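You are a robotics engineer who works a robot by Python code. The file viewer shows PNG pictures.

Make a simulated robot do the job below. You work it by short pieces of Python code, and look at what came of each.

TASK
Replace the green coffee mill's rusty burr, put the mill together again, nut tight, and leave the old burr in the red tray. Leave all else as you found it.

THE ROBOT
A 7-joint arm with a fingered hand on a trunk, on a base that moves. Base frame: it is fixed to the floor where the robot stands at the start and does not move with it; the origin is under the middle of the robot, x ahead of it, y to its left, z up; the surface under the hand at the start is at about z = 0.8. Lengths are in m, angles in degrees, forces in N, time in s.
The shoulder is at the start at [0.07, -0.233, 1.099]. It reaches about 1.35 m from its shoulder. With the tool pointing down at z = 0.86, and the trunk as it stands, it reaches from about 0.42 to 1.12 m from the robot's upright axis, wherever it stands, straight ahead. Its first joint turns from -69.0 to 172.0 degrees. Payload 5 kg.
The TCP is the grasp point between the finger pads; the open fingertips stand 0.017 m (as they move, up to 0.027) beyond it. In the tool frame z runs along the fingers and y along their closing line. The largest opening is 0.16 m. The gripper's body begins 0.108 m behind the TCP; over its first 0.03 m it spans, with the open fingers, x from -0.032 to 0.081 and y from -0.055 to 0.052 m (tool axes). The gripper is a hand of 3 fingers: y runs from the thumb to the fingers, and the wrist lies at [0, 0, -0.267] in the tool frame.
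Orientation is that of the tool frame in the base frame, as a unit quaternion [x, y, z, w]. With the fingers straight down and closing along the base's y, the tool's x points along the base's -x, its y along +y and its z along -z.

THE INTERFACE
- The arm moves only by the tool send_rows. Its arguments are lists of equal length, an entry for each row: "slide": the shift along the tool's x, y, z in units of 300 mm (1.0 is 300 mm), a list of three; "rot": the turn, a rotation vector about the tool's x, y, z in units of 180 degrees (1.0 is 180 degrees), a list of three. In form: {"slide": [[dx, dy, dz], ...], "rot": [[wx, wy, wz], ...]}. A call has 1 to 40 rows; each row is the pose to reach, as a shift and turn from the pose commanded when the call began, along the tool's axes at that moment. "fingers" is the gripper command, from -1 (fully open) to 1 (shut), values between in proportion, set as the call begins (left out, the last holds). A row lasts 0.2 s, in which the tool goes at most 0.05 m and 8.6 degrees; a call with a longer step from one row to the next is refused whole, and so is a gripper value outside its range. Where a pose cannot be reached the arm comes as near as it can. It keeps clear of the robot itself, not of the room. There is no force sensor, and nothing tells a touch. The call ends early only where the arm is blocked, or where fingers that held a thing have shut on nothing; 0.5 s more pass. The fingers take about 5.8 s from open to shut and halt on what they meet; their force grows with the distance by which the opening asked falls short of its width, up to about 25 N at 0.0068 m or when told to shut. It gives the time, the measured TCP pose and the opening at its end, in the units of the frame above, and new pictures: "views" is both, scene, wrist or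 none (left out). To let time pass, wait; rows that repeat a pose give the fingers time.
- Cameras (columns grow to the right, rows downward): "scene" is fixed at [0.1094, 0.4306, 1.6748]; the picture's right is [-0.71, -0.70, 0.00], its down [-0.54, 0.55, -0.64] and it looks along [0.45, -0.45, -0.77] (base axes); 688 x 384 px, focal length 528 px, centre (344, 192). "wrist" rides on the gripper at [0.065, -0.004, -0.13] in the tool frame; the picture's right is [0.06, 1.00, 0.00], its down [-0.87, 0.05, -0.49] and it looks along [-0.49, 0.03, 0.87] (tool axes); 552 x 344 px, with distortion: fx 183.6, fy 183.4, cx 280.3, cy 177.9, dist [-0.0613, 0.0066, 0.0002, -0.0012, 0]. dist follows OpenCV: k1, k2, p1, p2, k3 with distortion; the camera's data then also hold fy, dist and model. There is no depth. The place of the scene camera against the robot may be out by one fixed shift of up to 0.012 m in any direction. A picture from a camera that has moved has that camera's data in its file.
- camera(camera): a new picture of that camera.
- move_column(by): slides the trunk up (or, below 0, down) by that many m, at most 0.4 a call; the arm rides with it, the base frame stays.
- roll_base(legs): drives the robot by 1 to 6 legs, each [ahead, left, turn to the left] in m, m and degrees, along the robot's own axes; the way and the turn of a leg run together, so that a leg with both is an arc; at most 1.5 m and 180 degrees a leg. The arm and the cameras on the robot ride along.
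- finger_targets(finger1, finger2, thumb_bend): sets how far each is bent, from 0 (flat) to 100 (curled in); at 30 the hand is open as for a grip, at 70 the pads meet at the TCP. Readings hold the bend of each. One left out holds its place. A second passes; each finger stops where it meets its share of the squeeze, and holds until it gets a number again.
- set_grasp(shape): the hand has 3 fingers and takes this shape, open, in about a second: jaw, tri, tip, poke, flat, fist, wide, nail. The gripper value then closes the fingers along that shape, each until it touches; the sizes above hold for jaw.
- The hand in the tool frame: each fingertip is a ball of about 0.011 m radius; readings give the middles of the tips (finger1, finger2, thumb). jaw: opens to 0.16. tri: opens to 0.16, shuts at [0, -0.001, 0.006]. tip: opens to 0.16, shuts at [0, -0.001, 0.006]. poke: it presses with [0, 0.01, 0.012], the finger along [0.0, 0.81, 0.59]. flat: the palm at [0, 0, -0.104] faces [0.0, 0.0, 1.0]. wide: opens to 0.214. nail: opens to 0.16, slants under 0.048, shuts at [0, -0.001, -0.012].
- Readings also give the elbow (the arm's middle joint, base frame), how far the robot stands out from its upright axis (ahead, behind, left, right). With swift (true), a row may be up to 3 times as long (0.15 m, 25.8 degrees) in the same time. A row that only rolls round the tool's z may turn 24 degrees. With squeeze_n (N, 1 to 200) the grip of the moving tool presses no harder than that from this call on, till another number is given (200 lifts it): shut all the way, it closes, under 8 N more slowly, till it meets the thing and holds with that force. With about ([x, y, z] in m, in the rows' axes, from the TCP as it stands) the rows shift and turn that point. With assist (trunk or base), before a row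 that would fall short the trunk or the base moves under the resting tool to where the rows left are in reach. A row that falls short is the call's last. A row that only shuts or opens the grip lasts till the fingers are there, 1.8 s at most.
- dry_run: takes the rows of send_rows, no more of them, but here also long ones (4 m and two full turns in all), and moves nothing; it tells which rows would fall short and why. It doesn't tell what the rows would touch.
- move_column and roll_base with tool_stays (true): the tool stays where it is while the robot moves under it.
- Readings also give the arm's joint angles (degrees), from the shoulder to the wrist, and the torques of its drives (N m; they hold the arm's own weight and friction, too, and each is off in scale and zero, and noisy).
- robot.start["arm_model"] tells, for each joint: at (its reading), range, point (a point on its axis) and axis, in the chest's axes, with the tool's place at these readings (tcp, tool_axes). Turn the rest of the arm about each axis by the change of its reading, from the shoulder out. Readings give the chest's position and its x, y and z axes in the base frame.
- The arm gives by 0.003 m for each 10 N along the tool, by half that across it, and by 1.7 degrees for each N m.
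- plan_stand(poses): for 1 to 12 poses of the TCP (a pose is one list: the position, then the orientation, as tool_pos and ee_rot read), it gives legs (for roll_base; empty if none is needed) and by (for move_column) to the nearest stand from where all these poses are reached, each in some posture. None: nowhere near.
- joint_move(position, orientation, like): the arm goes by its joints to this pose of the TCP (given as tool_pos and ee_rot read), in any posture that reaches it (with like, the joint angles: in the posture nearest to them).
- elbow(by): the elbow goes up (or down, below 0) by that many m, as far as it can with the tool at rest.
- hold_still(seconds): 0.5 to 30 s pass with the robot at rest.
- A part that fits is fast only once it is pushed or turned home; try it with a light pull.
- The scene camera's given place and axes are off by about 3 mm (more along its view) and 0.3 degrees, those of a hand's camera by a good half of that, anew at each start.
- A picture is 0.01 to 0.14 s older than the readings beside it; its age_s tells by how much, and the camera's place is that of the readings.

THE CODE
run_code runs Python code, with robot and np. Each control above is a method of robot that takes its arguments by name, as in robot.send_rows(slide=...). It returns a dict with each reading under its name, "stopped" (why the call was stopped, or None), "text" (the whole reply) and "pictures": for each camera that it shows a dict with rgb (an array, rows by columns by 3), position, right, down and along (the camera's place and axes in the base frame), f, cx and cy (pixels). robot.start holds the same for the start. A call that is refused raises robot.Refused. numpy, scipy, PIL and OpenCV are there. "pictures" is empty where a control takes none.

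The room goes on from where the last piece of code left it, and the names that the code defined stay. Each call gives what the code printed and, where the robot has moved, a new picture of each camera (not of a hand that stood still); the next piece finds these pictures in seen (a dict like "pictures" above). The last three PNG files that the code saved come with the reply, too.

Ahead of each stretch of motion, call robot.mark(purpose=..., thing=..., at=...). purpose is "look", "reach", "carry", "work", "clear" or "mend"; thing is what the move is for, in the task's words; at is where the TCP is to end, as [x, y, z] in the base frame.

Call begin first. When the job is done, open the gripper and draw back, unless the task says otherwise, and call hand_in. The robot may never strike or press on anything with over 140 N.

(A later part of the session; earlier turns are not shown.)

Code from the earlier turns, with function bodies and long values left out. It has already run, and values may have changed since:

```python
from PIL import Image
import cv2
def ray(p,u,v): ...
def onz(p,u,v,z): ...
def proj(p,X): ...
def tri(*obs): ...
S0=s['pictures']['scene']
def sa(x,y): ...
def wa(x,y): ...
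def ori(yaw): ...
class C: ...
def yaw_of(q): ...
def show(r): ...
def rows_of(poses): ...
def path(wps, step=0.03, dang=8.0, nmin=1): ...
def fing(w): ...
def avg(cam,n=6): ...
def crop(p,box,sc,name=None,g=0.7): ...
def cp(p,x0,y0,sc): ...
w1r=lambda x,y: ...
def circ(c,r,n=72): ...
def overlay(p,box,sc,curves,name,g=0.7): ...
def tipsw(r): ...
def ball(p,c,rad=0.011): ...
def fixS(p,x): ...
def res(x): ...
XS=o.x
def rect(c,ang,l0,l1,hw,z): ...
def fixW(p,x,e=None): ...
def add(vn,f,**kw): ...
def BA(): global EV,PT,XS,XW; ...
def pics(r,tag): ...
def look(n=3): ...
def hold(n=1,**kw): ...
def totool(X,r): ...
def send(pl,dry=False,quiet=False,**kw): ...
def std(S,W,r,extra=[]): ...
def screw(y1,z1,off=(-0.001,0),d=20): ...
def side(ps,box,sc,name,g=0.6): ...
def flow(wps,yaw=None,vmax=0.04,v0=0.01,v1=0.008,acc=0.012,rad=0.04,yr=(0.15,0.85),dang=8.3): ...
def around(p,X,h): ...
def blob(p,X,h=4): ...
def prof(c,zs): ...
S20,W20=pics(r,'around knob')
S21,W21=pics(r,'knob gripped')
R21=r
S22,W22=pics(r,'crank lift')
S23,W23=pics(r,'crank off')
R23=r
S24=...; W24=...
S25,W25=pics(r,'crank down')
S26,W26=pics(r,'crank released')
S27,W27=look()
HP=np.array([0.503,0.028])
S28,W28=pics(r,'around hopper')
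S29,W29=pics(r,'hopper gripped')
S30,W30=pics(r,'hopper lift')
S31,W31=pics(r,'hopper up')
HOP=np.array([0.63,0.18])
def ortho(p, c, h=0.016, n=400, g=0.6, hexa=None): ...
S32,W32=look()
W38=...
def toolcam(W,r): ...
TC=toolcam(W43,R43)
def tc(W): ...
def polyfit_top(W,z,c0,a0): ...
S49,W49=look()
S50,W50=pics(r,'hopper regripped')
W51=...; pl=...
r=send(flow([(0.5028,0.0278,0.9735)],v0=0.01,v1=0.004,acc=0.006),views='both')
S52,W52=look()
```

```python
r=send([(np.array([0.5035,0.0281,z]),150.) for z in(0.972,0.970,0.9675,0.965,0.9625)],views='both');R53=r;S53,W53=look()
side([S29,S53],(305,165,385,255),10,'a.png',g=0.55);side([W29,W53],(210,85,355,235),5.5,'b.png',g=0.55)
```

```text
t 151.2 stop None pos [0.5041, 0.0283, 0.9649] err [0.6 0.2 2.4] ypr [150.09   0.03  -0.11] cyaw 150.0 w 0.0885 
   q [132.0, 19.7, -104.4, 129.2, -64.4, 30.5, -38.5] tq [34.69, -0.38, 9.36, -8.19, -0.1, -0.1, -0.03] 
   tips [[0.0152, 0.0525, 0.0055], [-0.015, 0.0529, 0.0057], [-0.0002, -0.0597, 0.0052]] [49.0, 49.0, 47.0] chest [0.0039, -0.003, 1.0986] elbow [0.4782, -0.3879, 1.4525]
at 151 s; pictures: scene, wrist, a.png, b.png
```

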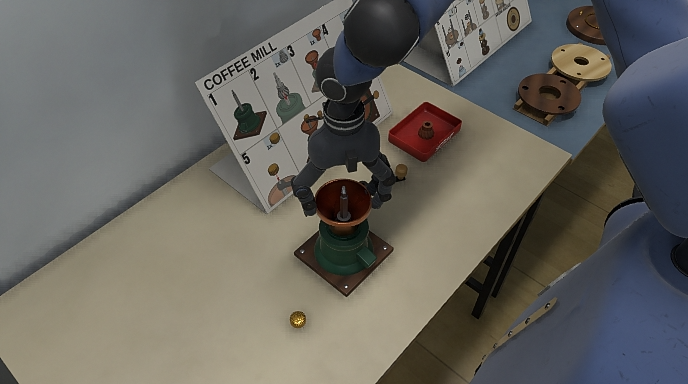

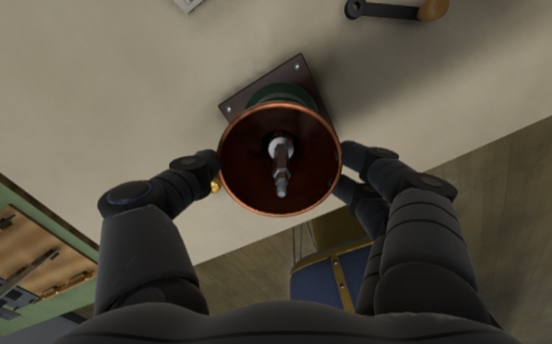

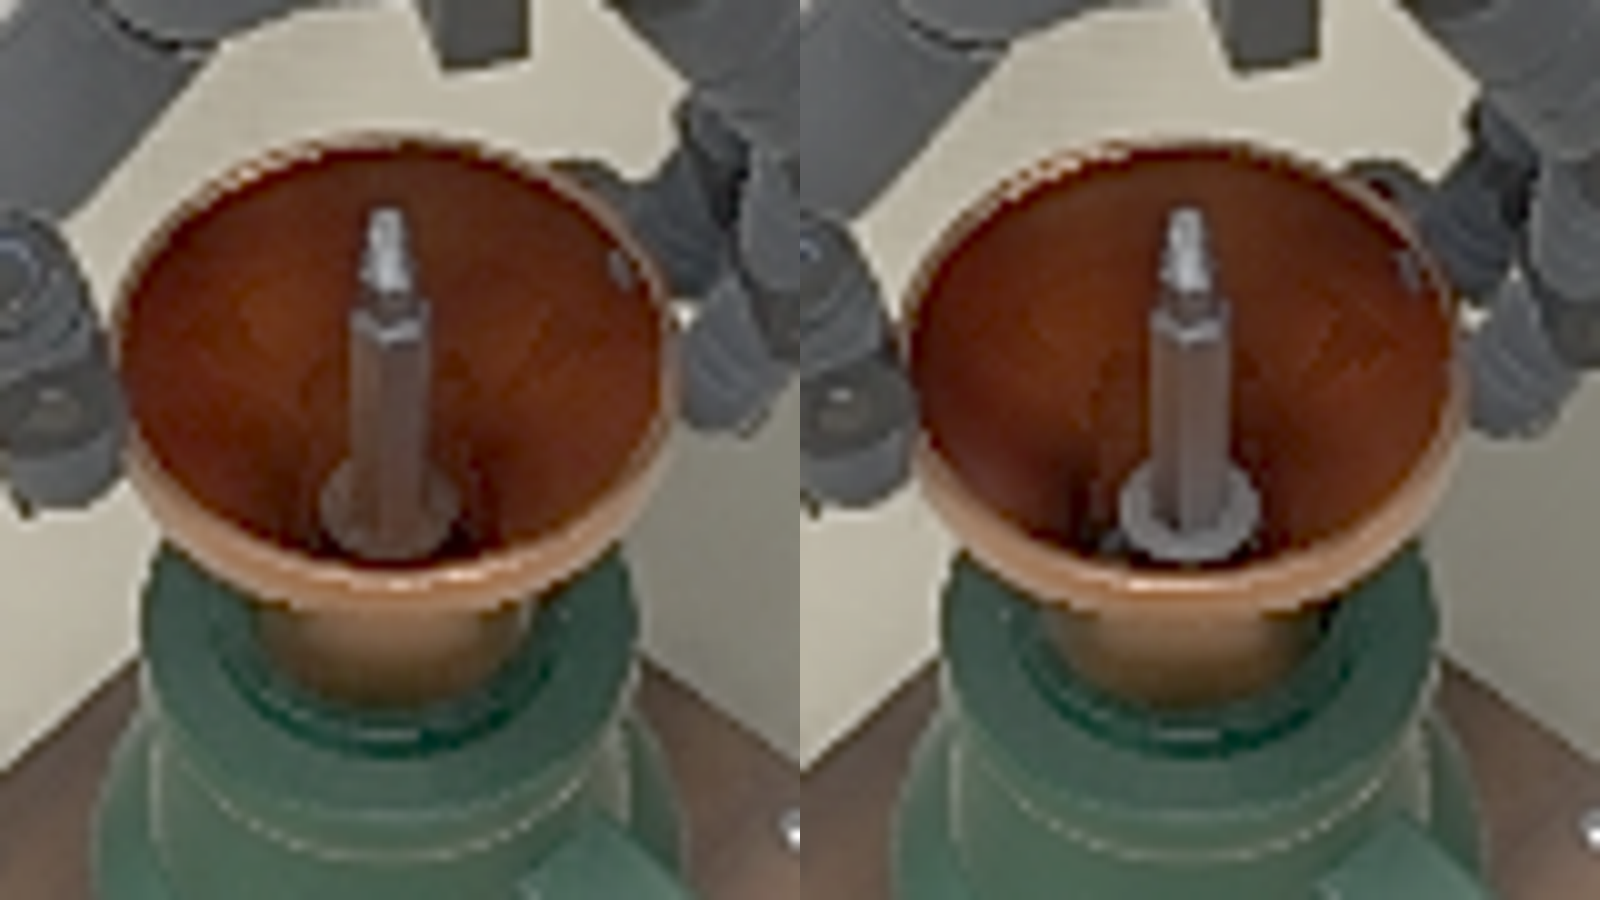

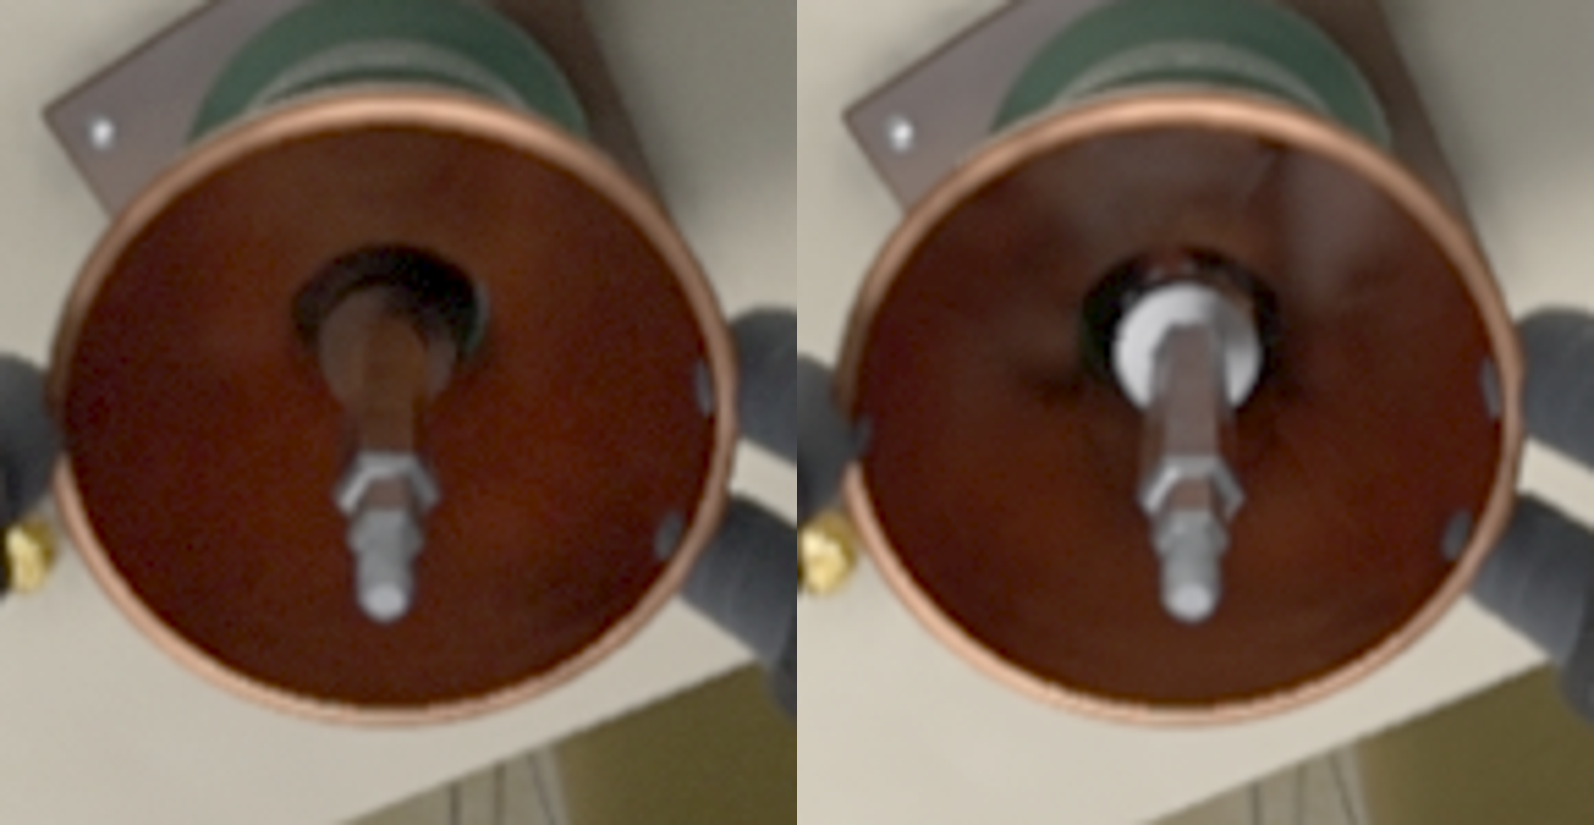

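```python
crop(S49,(350,155,415,200),16,'a.png',g=0.55)
side([W20,W25,W26],(245,10,325,200),6,'b.png',g=0.5)
Image.fromarray(np.vstack([np.array(crop(W51,(320,0,420,45),12,g=0.55)),np.array(crop(W27,(325,0,425,45),12,g=0.55))])).save('c.png')
```

```text
at 151 s; pictures: a.png, b.png, c.png
```

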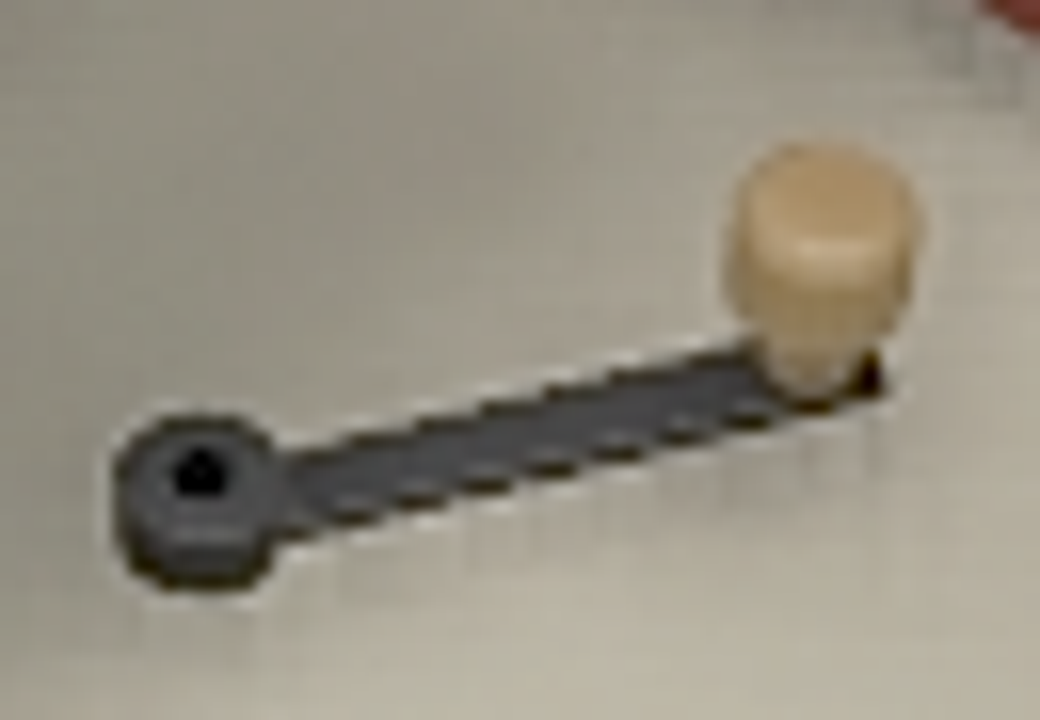

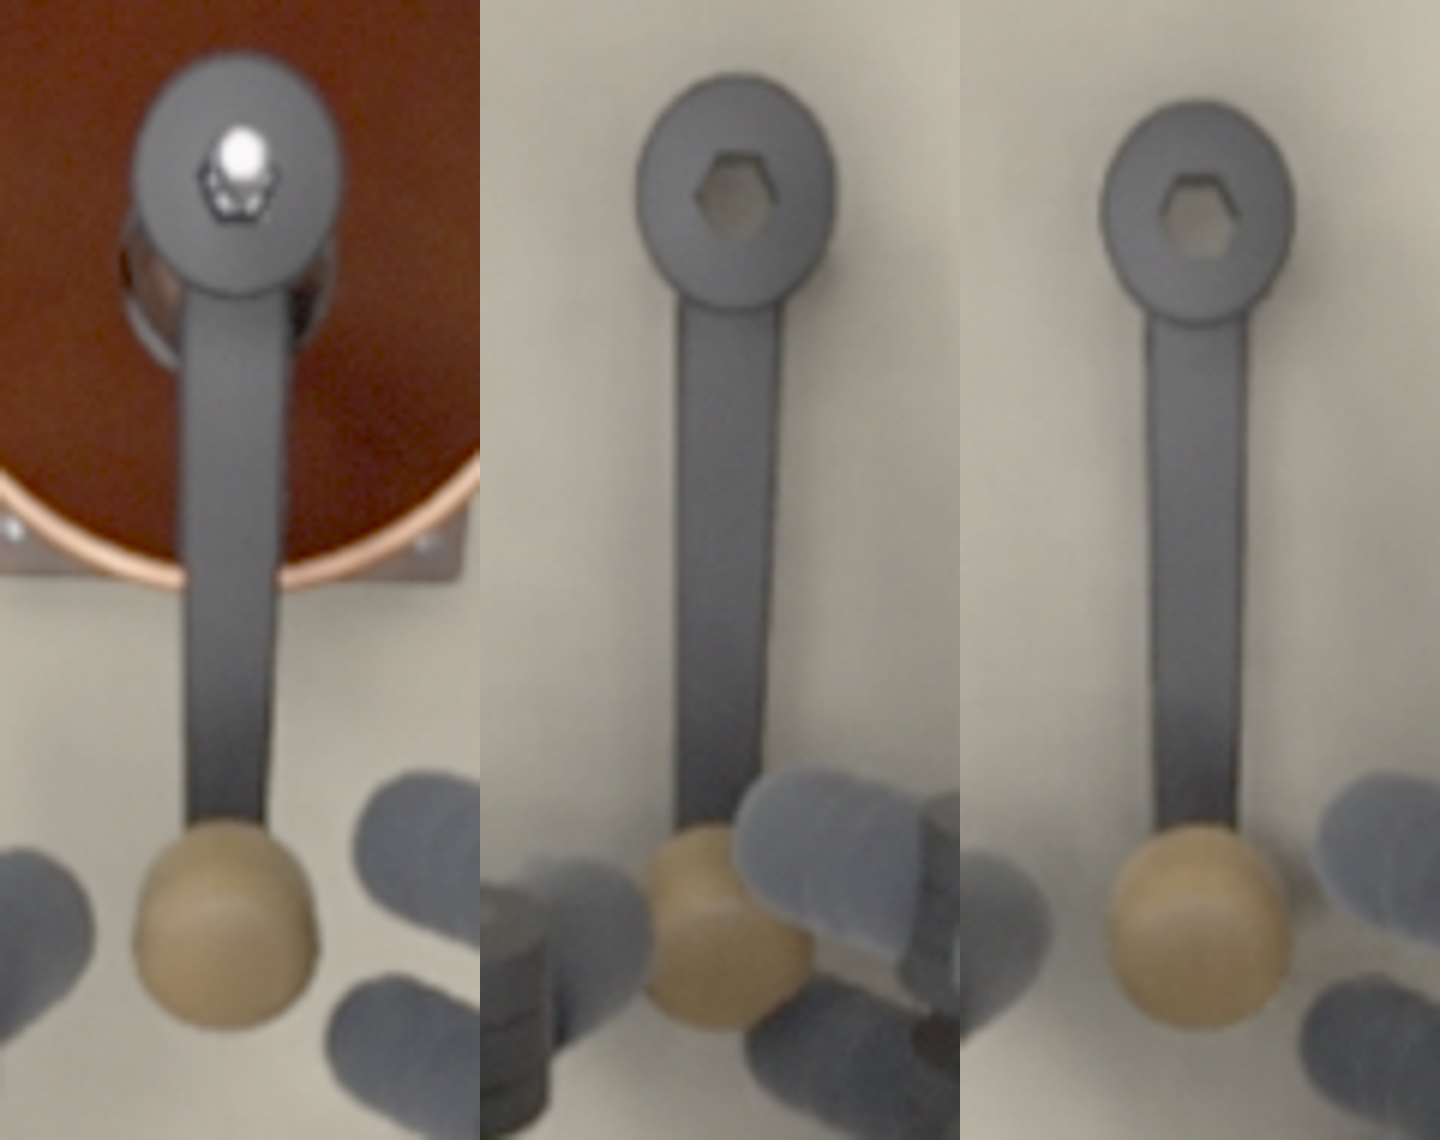

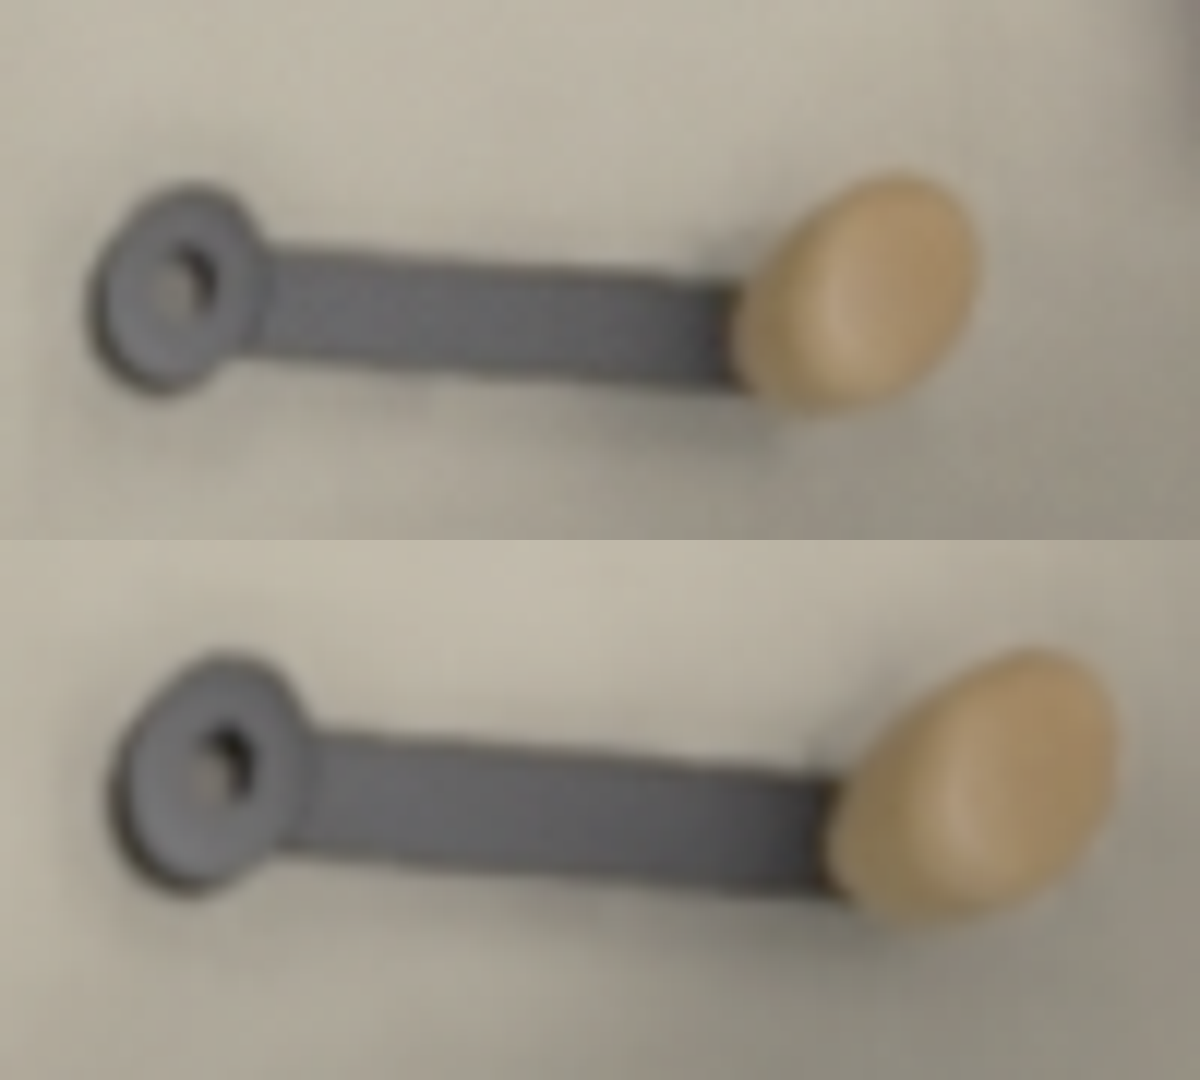

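```python
sA=cp(S49,350,155,16);w26=cp(W26,245,10,6);w51=cp(W51,320,0,12);w27=cp(W27,325,0,12)
hub=tri(sA(200,474),w26(239,217),w51(186,285),w27(223,224));print('hub',hub)
kn=tri(sA(828,200),w26(240,952),w51(892,280),w27(1022,232));print('knob',kn)
def knobcv(top,ax):
    ax=np.array(ax,float);ax/=np.linalg.norm(ax)
    return [circ(np.array(top)-ax*d,rr) for d,rr in[(0,0.009),(0.004,0.0122),(0.016,0.012),(0.031,0.006)]]
ims=[]
for p,top in[(S49,[0.551,-0.196,0.841]),(W26,[0.551,-0.196,0.841]),(W51,[0.551,-0.196,0.841]),(W38,[0.551,-0.196,0.841]),(fixS(S0,XS),[0.506,-0.058,1.016]),(EV['W0'],[0.506,-0.058,1.016]),(EV['W1'],[0.506,-0.058,1.016]),(EV['W4'],[0.506,-0.058,1.016])]:
    dist=np.linalg.norm(np.array(top)-p['position']);h=int(0.035*p['f']/dist*1.1)
    im=overlay(p,around(p,np.array(top)-[0,0,.012],h),400/(2*h),knobcv(top,[0,0,1]),None,g=0.55);ims.append(cv2.resize(im,(400,400)))
Image.fromarray(np.vstack([np.hstack(ims[:4]),np.hstack(ims[4:])])).save('a.png')
from scipy.ndimage import map_coordinates as mc
from scipy.optimize import minimize
def hubfit(W,x0=(84,3,28),rad=12.0):
    g=cv2.GaussianBlur(np.sqrt(W['rgb'].astype(np.float32)),(0,0),0.6)
    a=np.radians(np.linspace(-135,135,50));U=np.stack([np.cos(a),np.sin(a),0*a],1)
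    def val(x,dr):
        uv=proj(TC,(x+U*(rad+dr))/1e3);return np.stack([mc(g[...,k],[uv[:,1],uv[:,0]],order=1) for k in range(3)],1)
    x=np.array(x0,float)
    for d in(2,1,0.5):
        x=minimize(lambda x:-np.linalg.norm(val(x,d)-val(x,-d),axis=1).mean(),x,method='Nelder-Mead',options=dict(initial_simplex=x+np.vstack([np.zeros(3),np.diag([1,1,4])]))).x
    return x.round(1)
for n,W in[(20,W20),(21,W21),(22,W22),(23,W23),(24,W24),(25,W25),(26,W26)]: print(n,hubfit(W))
```

```text
hub (array([ 0.5919, -0.1197,  0.8092]), [0.0004, 0.001, 0.0018, 0.0005])
knob (array([ 0.5511, -0.1976,  0.8345]), [0.0003, 0.0007, 0.0012, 0.0002])
20 [83.9  0.8 39.2]
21 [83.7  0.9 39.7]
22 [88.2  0.7 25. ]
23 [87.9  0.9 24.5]
24 [87.3  1.  22.7]
25 [86.9  1.4 24.2]
26 [85.5 -0.5 30. ]
at 151 s; pictures: a.png
```

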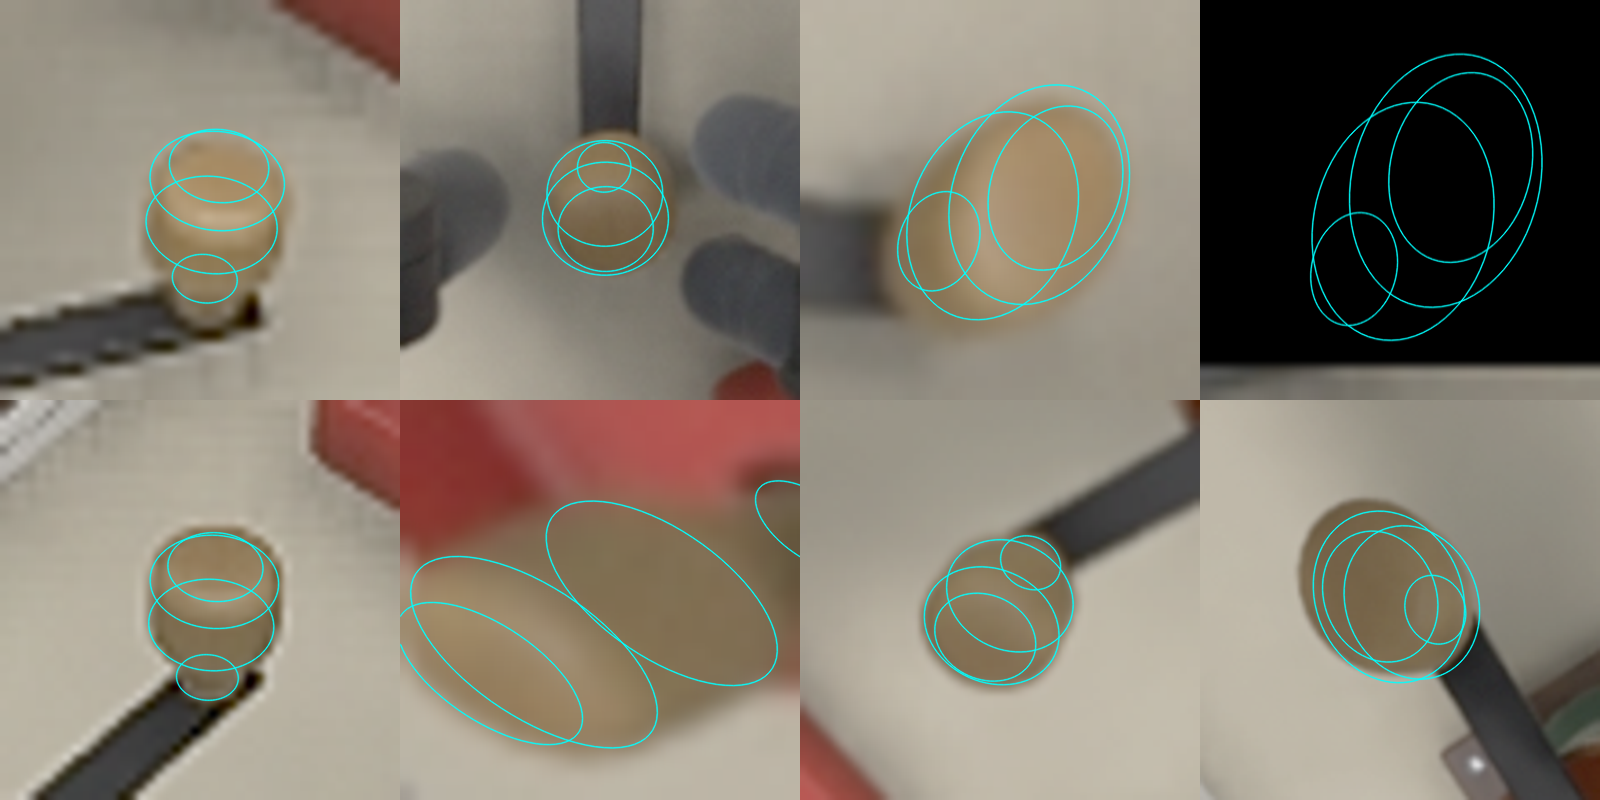

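```python
r=send([(np.array([0.5028,0.0275,0.9645]),150.)],quiet=True)
robot.mark(purpose="clear",thing="the mill's hopper",at=[0.5028,0.0275,1.01])
r=send([(C.p.copy(),150.)]*4+[(np.array([*C.p[:2],z]),150.) for z in(0.972,0.988,1.01)],fingers=fing(0.116),views='both');S54,W54=pics(r,'hopper released 2')
KP=np.array([0.5498,-0.196])
robot.mark(purpose="reach",thing="the mill's crank",at=[*KP,0.832])
pl=flow([(*C.p[:2],1.05),(*KP,1.045),(*KP,0.832)],yaw=238,rad=[0.02,0.08],v0=0.015,v1=0.006,yr=(0.05,0.8))
r=send(pl,fingers=fing(0.036),squeeze_n=200,views='both');R55=r
S55,W55=look()
side([S24,S55],(305,165,385,255),10,'a.png',g=0.55)
cv=knobcv([0.552,-0.1965,0.8375],[0,0,1])
overlay(W55,(235,125,335,205),10,cv,'b.png',g=0.55);print(hubfit(W55,(87,0,22)))
```

```text
t 154.5 stop None pos [0.5041, 0.0273, 1.0116] err [ 1.3 -0.2  1.6] ypr [150.09  -0.03   0.11] cyaw 150.0 w 0.1127 
   q [135.5, 20.7, -102.8, 127.5, -65.7, 35.6, -40.2] tq [35.05, -0.25, 11.03, -10.02, 0.17, 0.26, -0.05] 
   tips [[0.0149, 0.0677, 0.007], [-0.0151, 0.0684, 0.006], [0.0002, -0.0697, 0.005]] [41.0, 41.0, 42.0] chest [0.0036, -0.0029, 1.0978] elbow [0.4547, -0.3992, 1.4763]
t 158.4 stop None pos [0.5505, -0.1959, 0.833] err [0.7 0.1 1. ] ypr [-121.95   -0.04    0.16] cyaw 238.0 w 0.0364 
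   q [128.6, 40.4, -125.0, 135.1, -64.3, 14.4, -149.0] tq [37.16, -10.51, 12.44, -4.4, 0.32, 0.06, 0.03] 
   tips [[0.0147, 0.0281, 0.0064], [-0.0152, 0.0273, 0.0061], [-0.0001, -0.0299, 0.0051]] [61.0, 61.0, 61.0] chest [0.0049, -0.0047, 1.0993] elbow [0.4335, -0.5744, 1.3609]
[88.  -2.9 22.2]
at 158 s; pictures: scene, wrist, a.png, b.png
```

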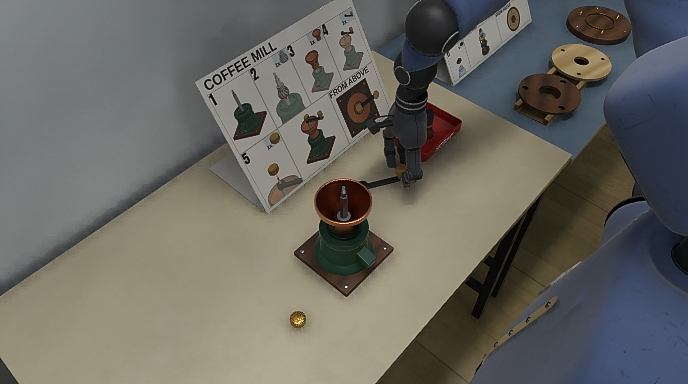

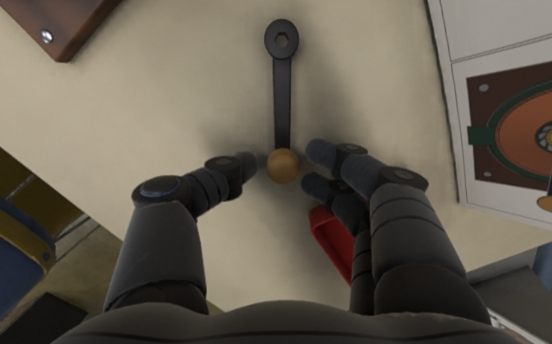

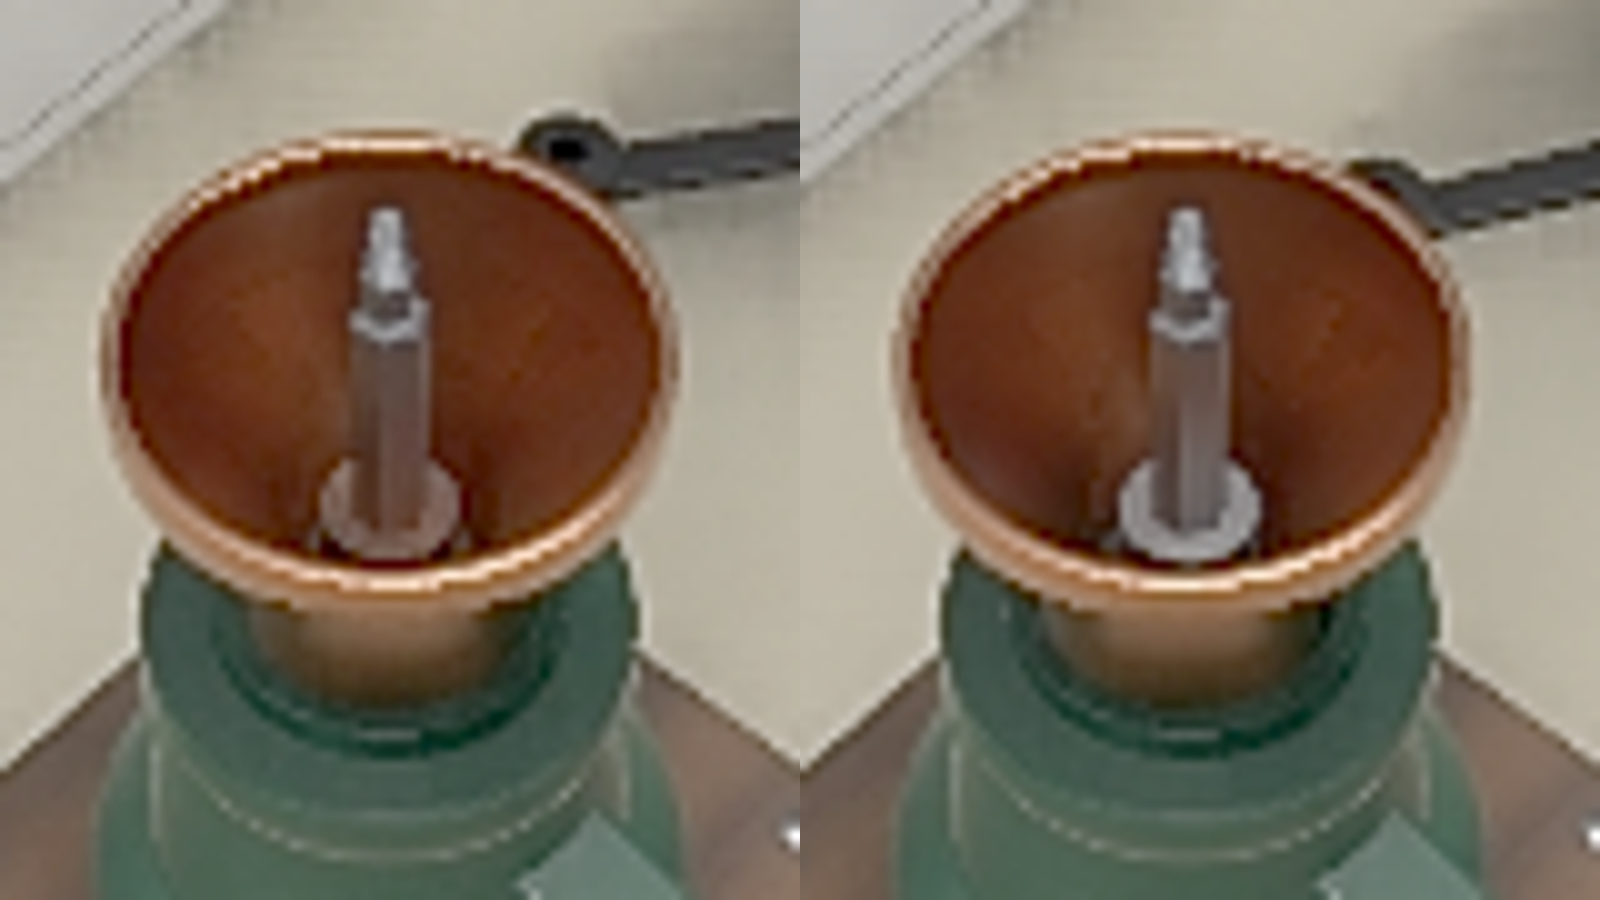

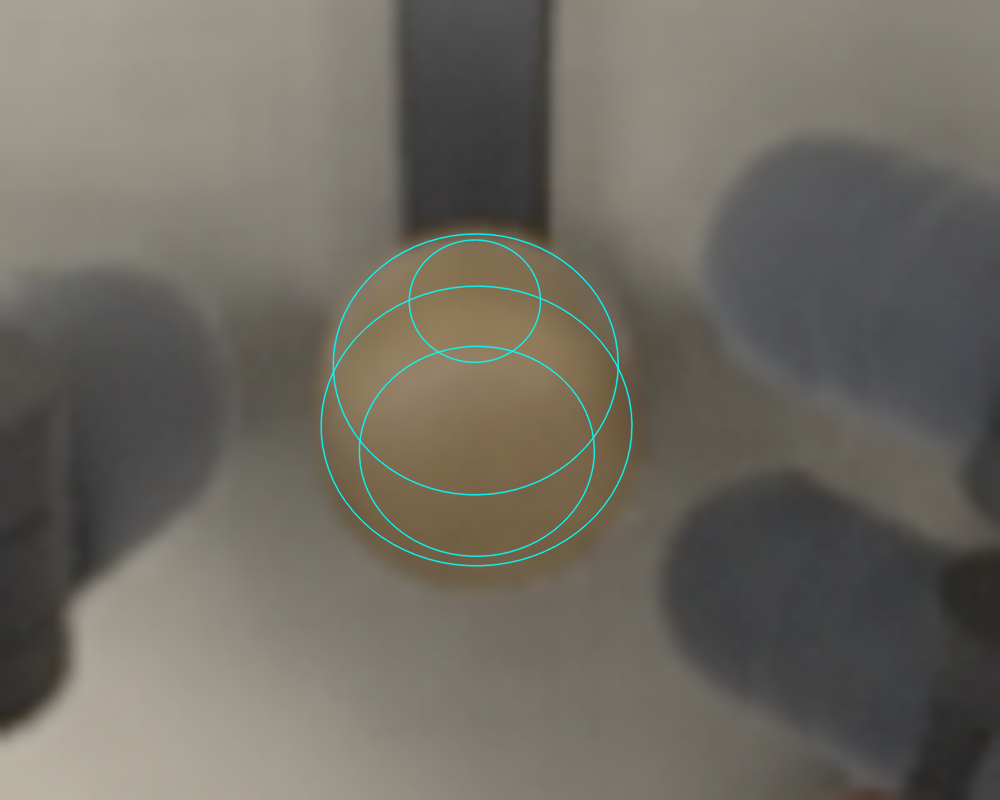

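```python
r=hold(2,fingers=fing(0.028),quiet=True)
r=hold(1,fingers=1.0,squeeze_n=20,views='both');S56,W56=pics(r,'knob regripped');print(hubfit(W56,(87,0,22)))
robot.mark(purpose="carry",thing="the mill's crank",at=[0.5058,-0.0608,1.01])
if r['grip_width']>0.012:
    pl=flow([(*KP,1.055),(0.5058,-0.0608,1.052)],yaw=270,rad=[0.07],v0=0.006,v1=0.008,acc=0.01,yr=(0.5,0.97))
    d=send(pl,dry=True)
    if d['text'].startswith('every'):
        r=send(pl,views='both');R57=r;S57,W57=look()
        print(hubfit(W57,(87,0,22)))
        side([S23,S57],(325,115,405,215),8,'a.png',g=0.5);side([W55,W56,W57],(245,10,325,200),6,'b.png',g=0.5);side([W23,W57],(255,10,315,80),12,'c.png',g=0.5)
```

```text
t 160.6 stop None pos [0.5501, -0.1954, 0.8327] err [0.3 0.6 0.7] ypr [-121.95    0.01    0.26] cyaw 238.0 w 0.0155 
   q [128.6, 40.4, -125.0, 135.2, -64.2, 14.3, -148.9] tq [36.58, -10.83, 12.13, -4.59, 0.28, 0.08, 0.02] 
   tips [[0.0145, 0.0181, 0.0061], [-0.0139, 0.0164, 0.0061], [-0.0005, -0.0189, 0.0046]] [66.0, 67.0, 66.0] chest [0.0049, -0.0047, 1.0992] elbow [0.4317, -0.5734, 1.3601]
[87.4 -1.4 21.6]
every row is in reach
fingertips at the last pose, as now bent (base frame): [[0.524, -0.045, 1.047], [0.523, -0.075, 1.047], [0.487, -0.06, 1.049]]
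t 163.8 stop None pos [0.5055, -0.0584, 1.0522] err [-0.3  2.4  0.2] ypr [-90.     0.08  -0.08] cyaw 270.0 w 0.0152 
   q [144.1, 29.0, -109.2, 129.9, -65.3, 41.0, -168.1] tq [31.31, -5.08, 10.68, -10.96, 0.31, 0.24, 0.03] 
   tips [[0.0145, 0.0181, 0.0061], [-0.0139, 0.0164, 0.0061], [-0.0005, -0.018, 0.0034]] [67.0, 67.0, 66.0] chest [0.0028, -0.0033, 1.0974] elbow [0.3772, -0.4756, 1.5022]
[87.6 -1.1 24.8]
at 164 s; pictures: scene, wrist, a.png, b.png, c.png
```

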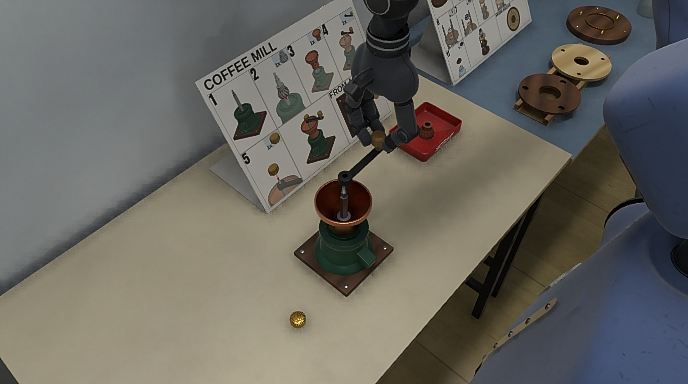

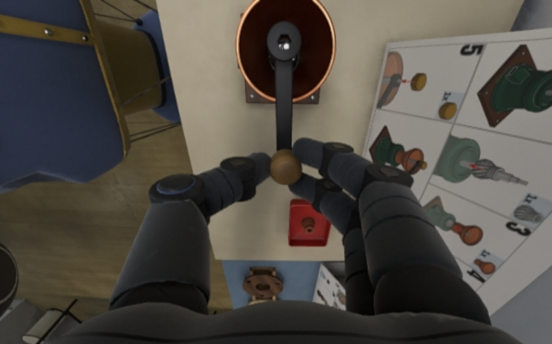

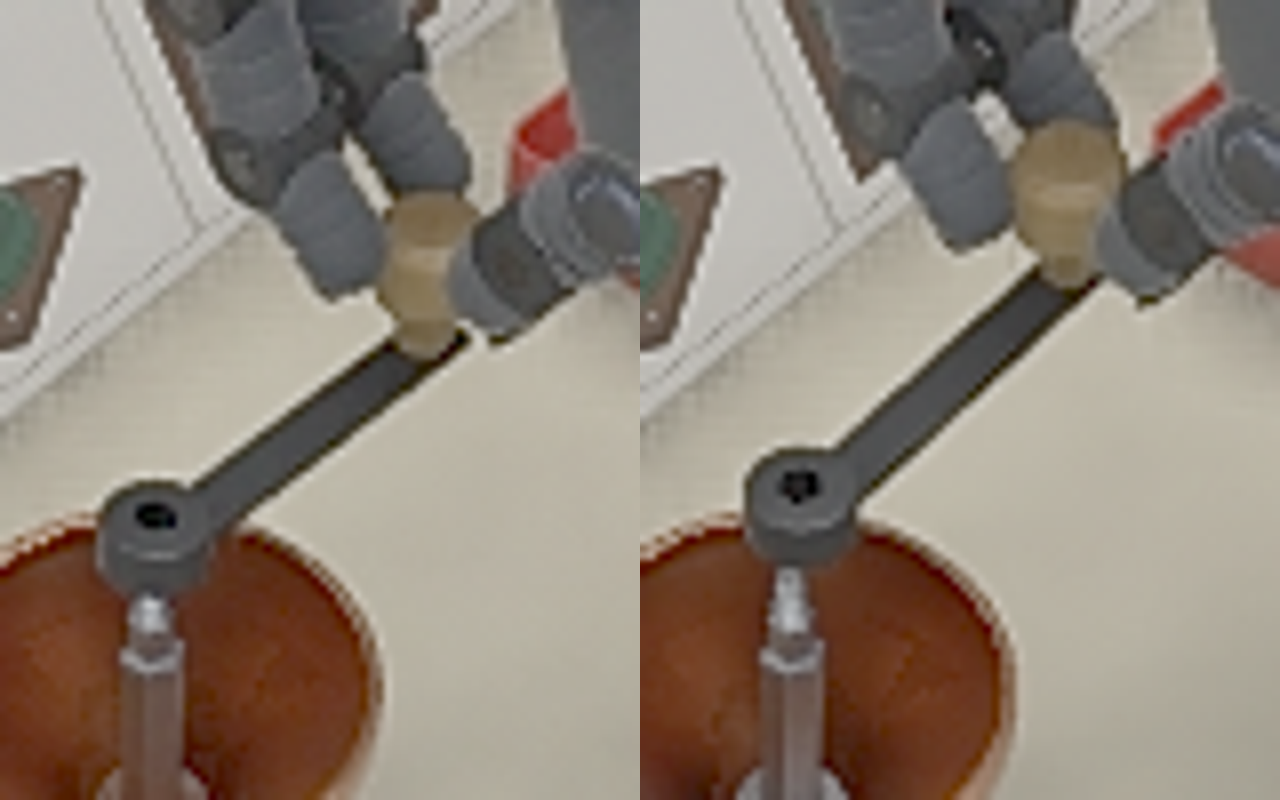

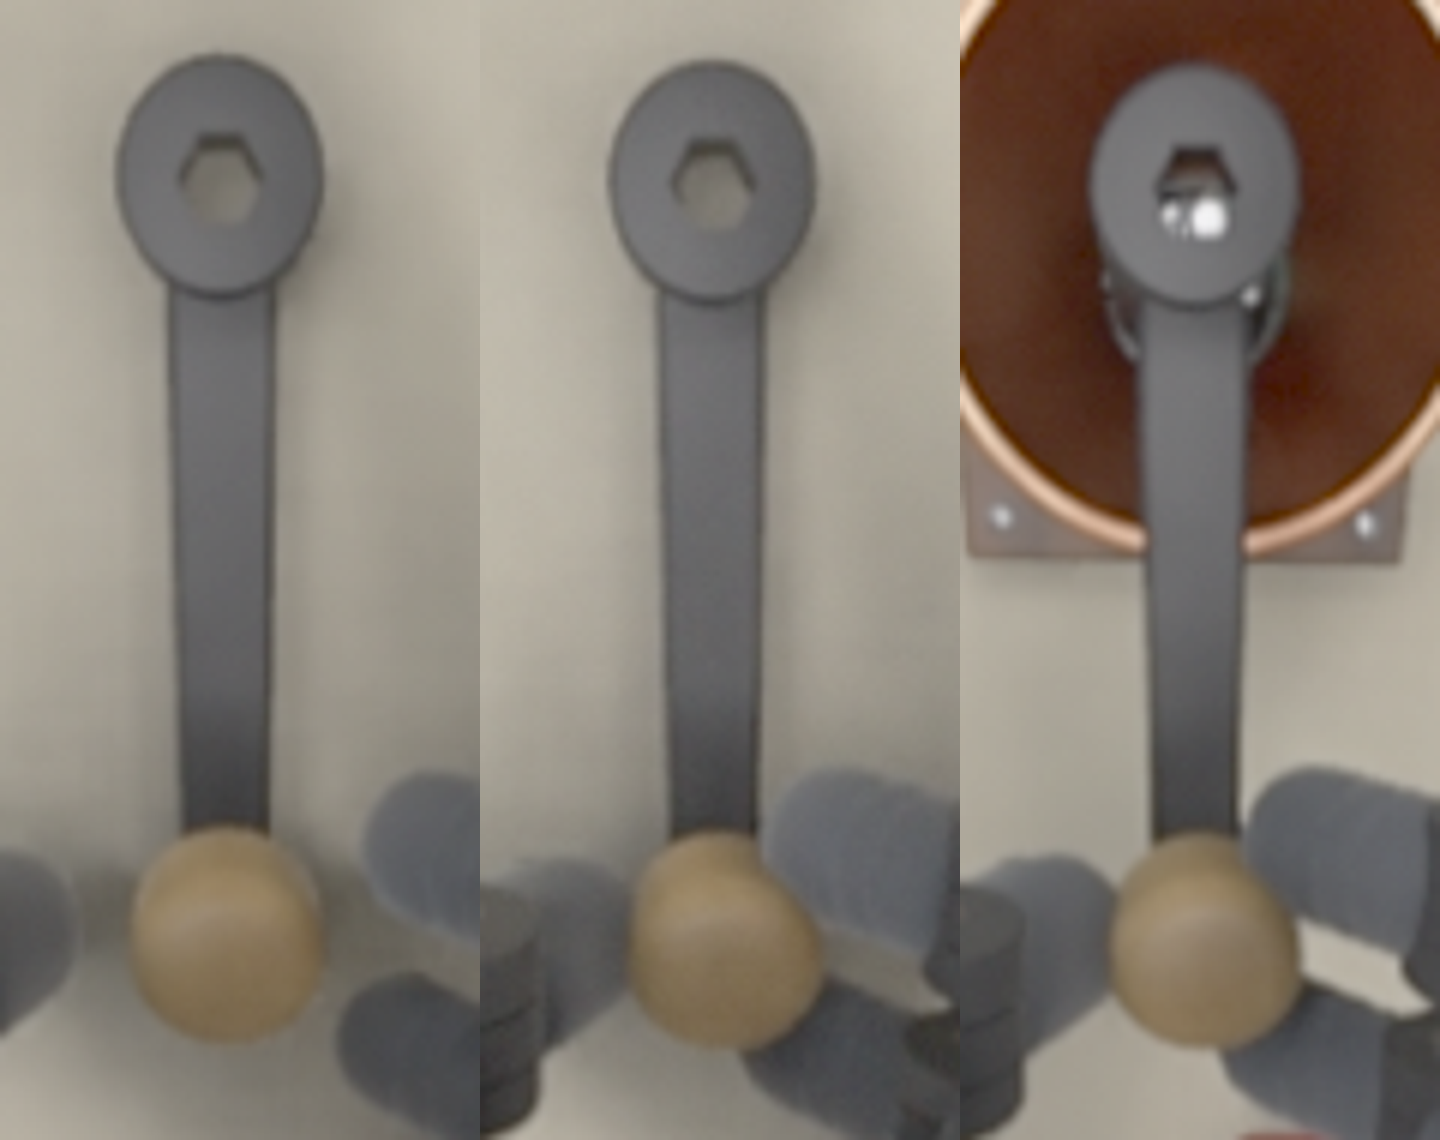

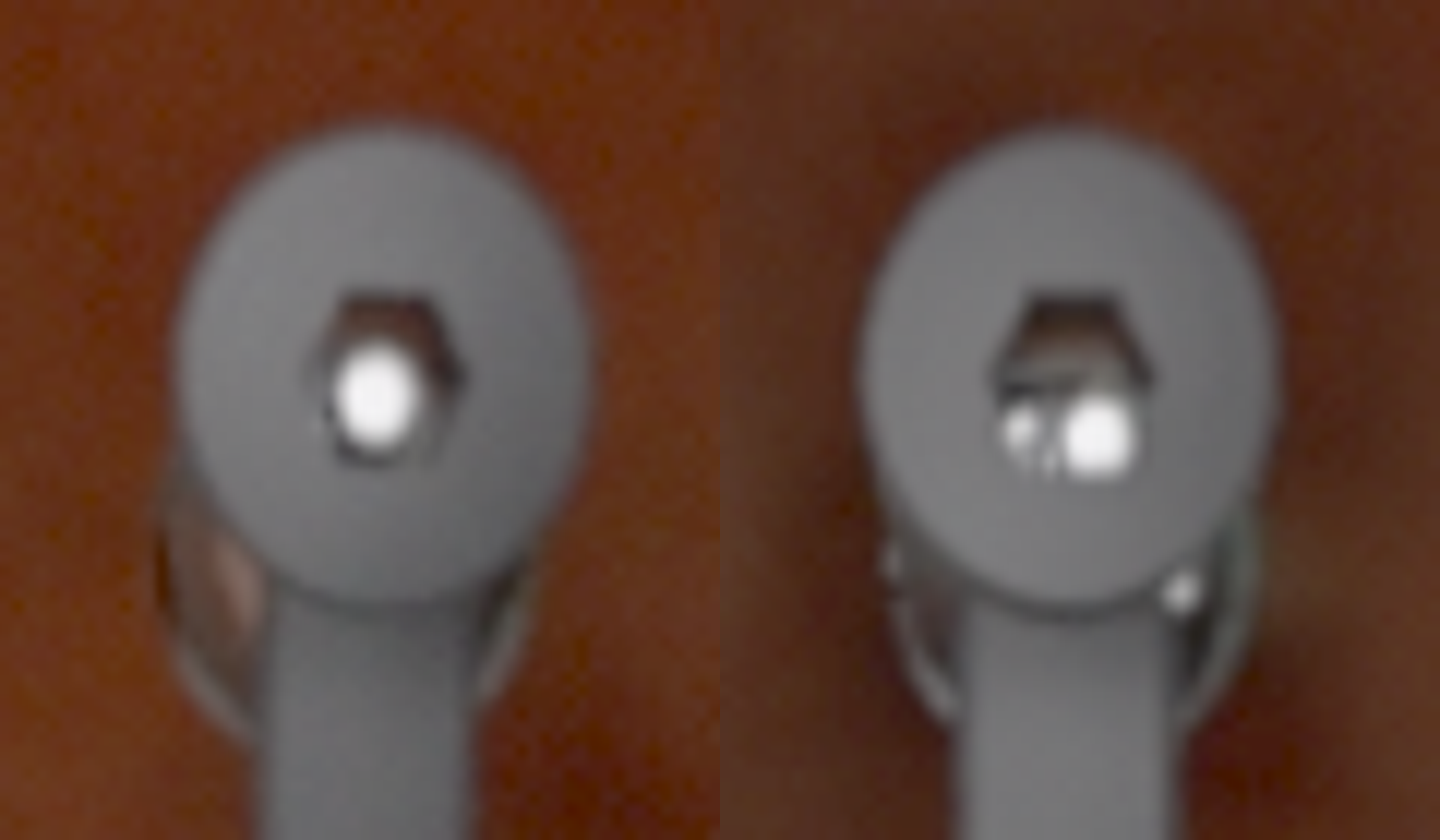

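```python
def stud_tool(W,r,box=(272,22,298,60)):
    a=W['rgb'][box[1]:box[3],box[0]:box[2]].astype(np.float32).mean(2)
    m=(a>0.62*a.max()).astype(np.uint8);n,lab,st,ce=cv2.connectedComponentsWithStats(m,connectivity=4)
    k=1+np.argmax(st[1:,4]);w=(lab==k)*(a-0.5*a.max());yy,xx=np.mgrid[:a.shape[0],:a.shape[1]]
    u,v=(w*xx).sum()/w.sum()+box[0],(w*yy).sum()/w.sum()+box[1]
    return (onz(TC,u,v,r['tool_pos'][2]-1.001)*1e3).round(1)
print('ref23',stud_tool(W23,R23),hubfit(W23,(88,1,23)),'ref21',stud_tool(W21,R21),hubfit(W21,(88,0,21)))
st=stud_tool(W57,R57);hb=hubfit(W57,(87,0,22));print(st,hb)
dl=ori(270).apply([*(st-hb)[:2]/1e3,0]);print(dl)
dl[1]*=0.65   # part of the y error is the arm's lag after the sideways move
tgt=C.p[:2]+dl[:2]
r=send([(np.array([*tgt,z]),270.) for z in(1.048,1.043,1.039)],views='both');R58=r;S58,W58=look()
print(tgt,stud_tool(W58,r),hubfit(W58,(87,0,24)))
side([S23,S58],(325,115,405,215),8,'a.png',g=0.5);side([W23,W58],(255,10,315,80),12,'c.png',g=0.5)
```

```text
ref23 [88.7  0.7 38.4] [87.9  0.9 24.5] ref21 [88.  -0.2  7.3] [88.5  0.  23.8]
[88.1  1.1 51.2] [87.6 -1.1 24.8]
[0.0022 0.0005 0.    ]
t 164.7 stop None pos [0.506, -0.0605, 1.0388] err [-2.  -0.  -0.2] ypr [-90.     0.08  -0.08] cyaw 270.0 w 0.0152 
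   q [143.0, 29.0, -109.5, 130.5, -64.9, 39.5, -167.6] tq [32.9, -4.85, 10.76, -11.18, 0.38, 0.1, -0.01] 
   tips [[0.0145, 0.0181, 0.0061], [-0.0139, 0.0164, 0.0061], [-0.0005, -0.018, 0.0034]] [67.0, 67.0, 66.0] chest [0.0027, -0.0034, 1.0974] elbow [0.3872, -0.4748, 1.4943]
[ 0.508    -0.060475] [87.5 -0.1 37.8] [87.7 -1.1 25. ]
at 165 s; pictures: scene, wrist, a.png, c.png
```

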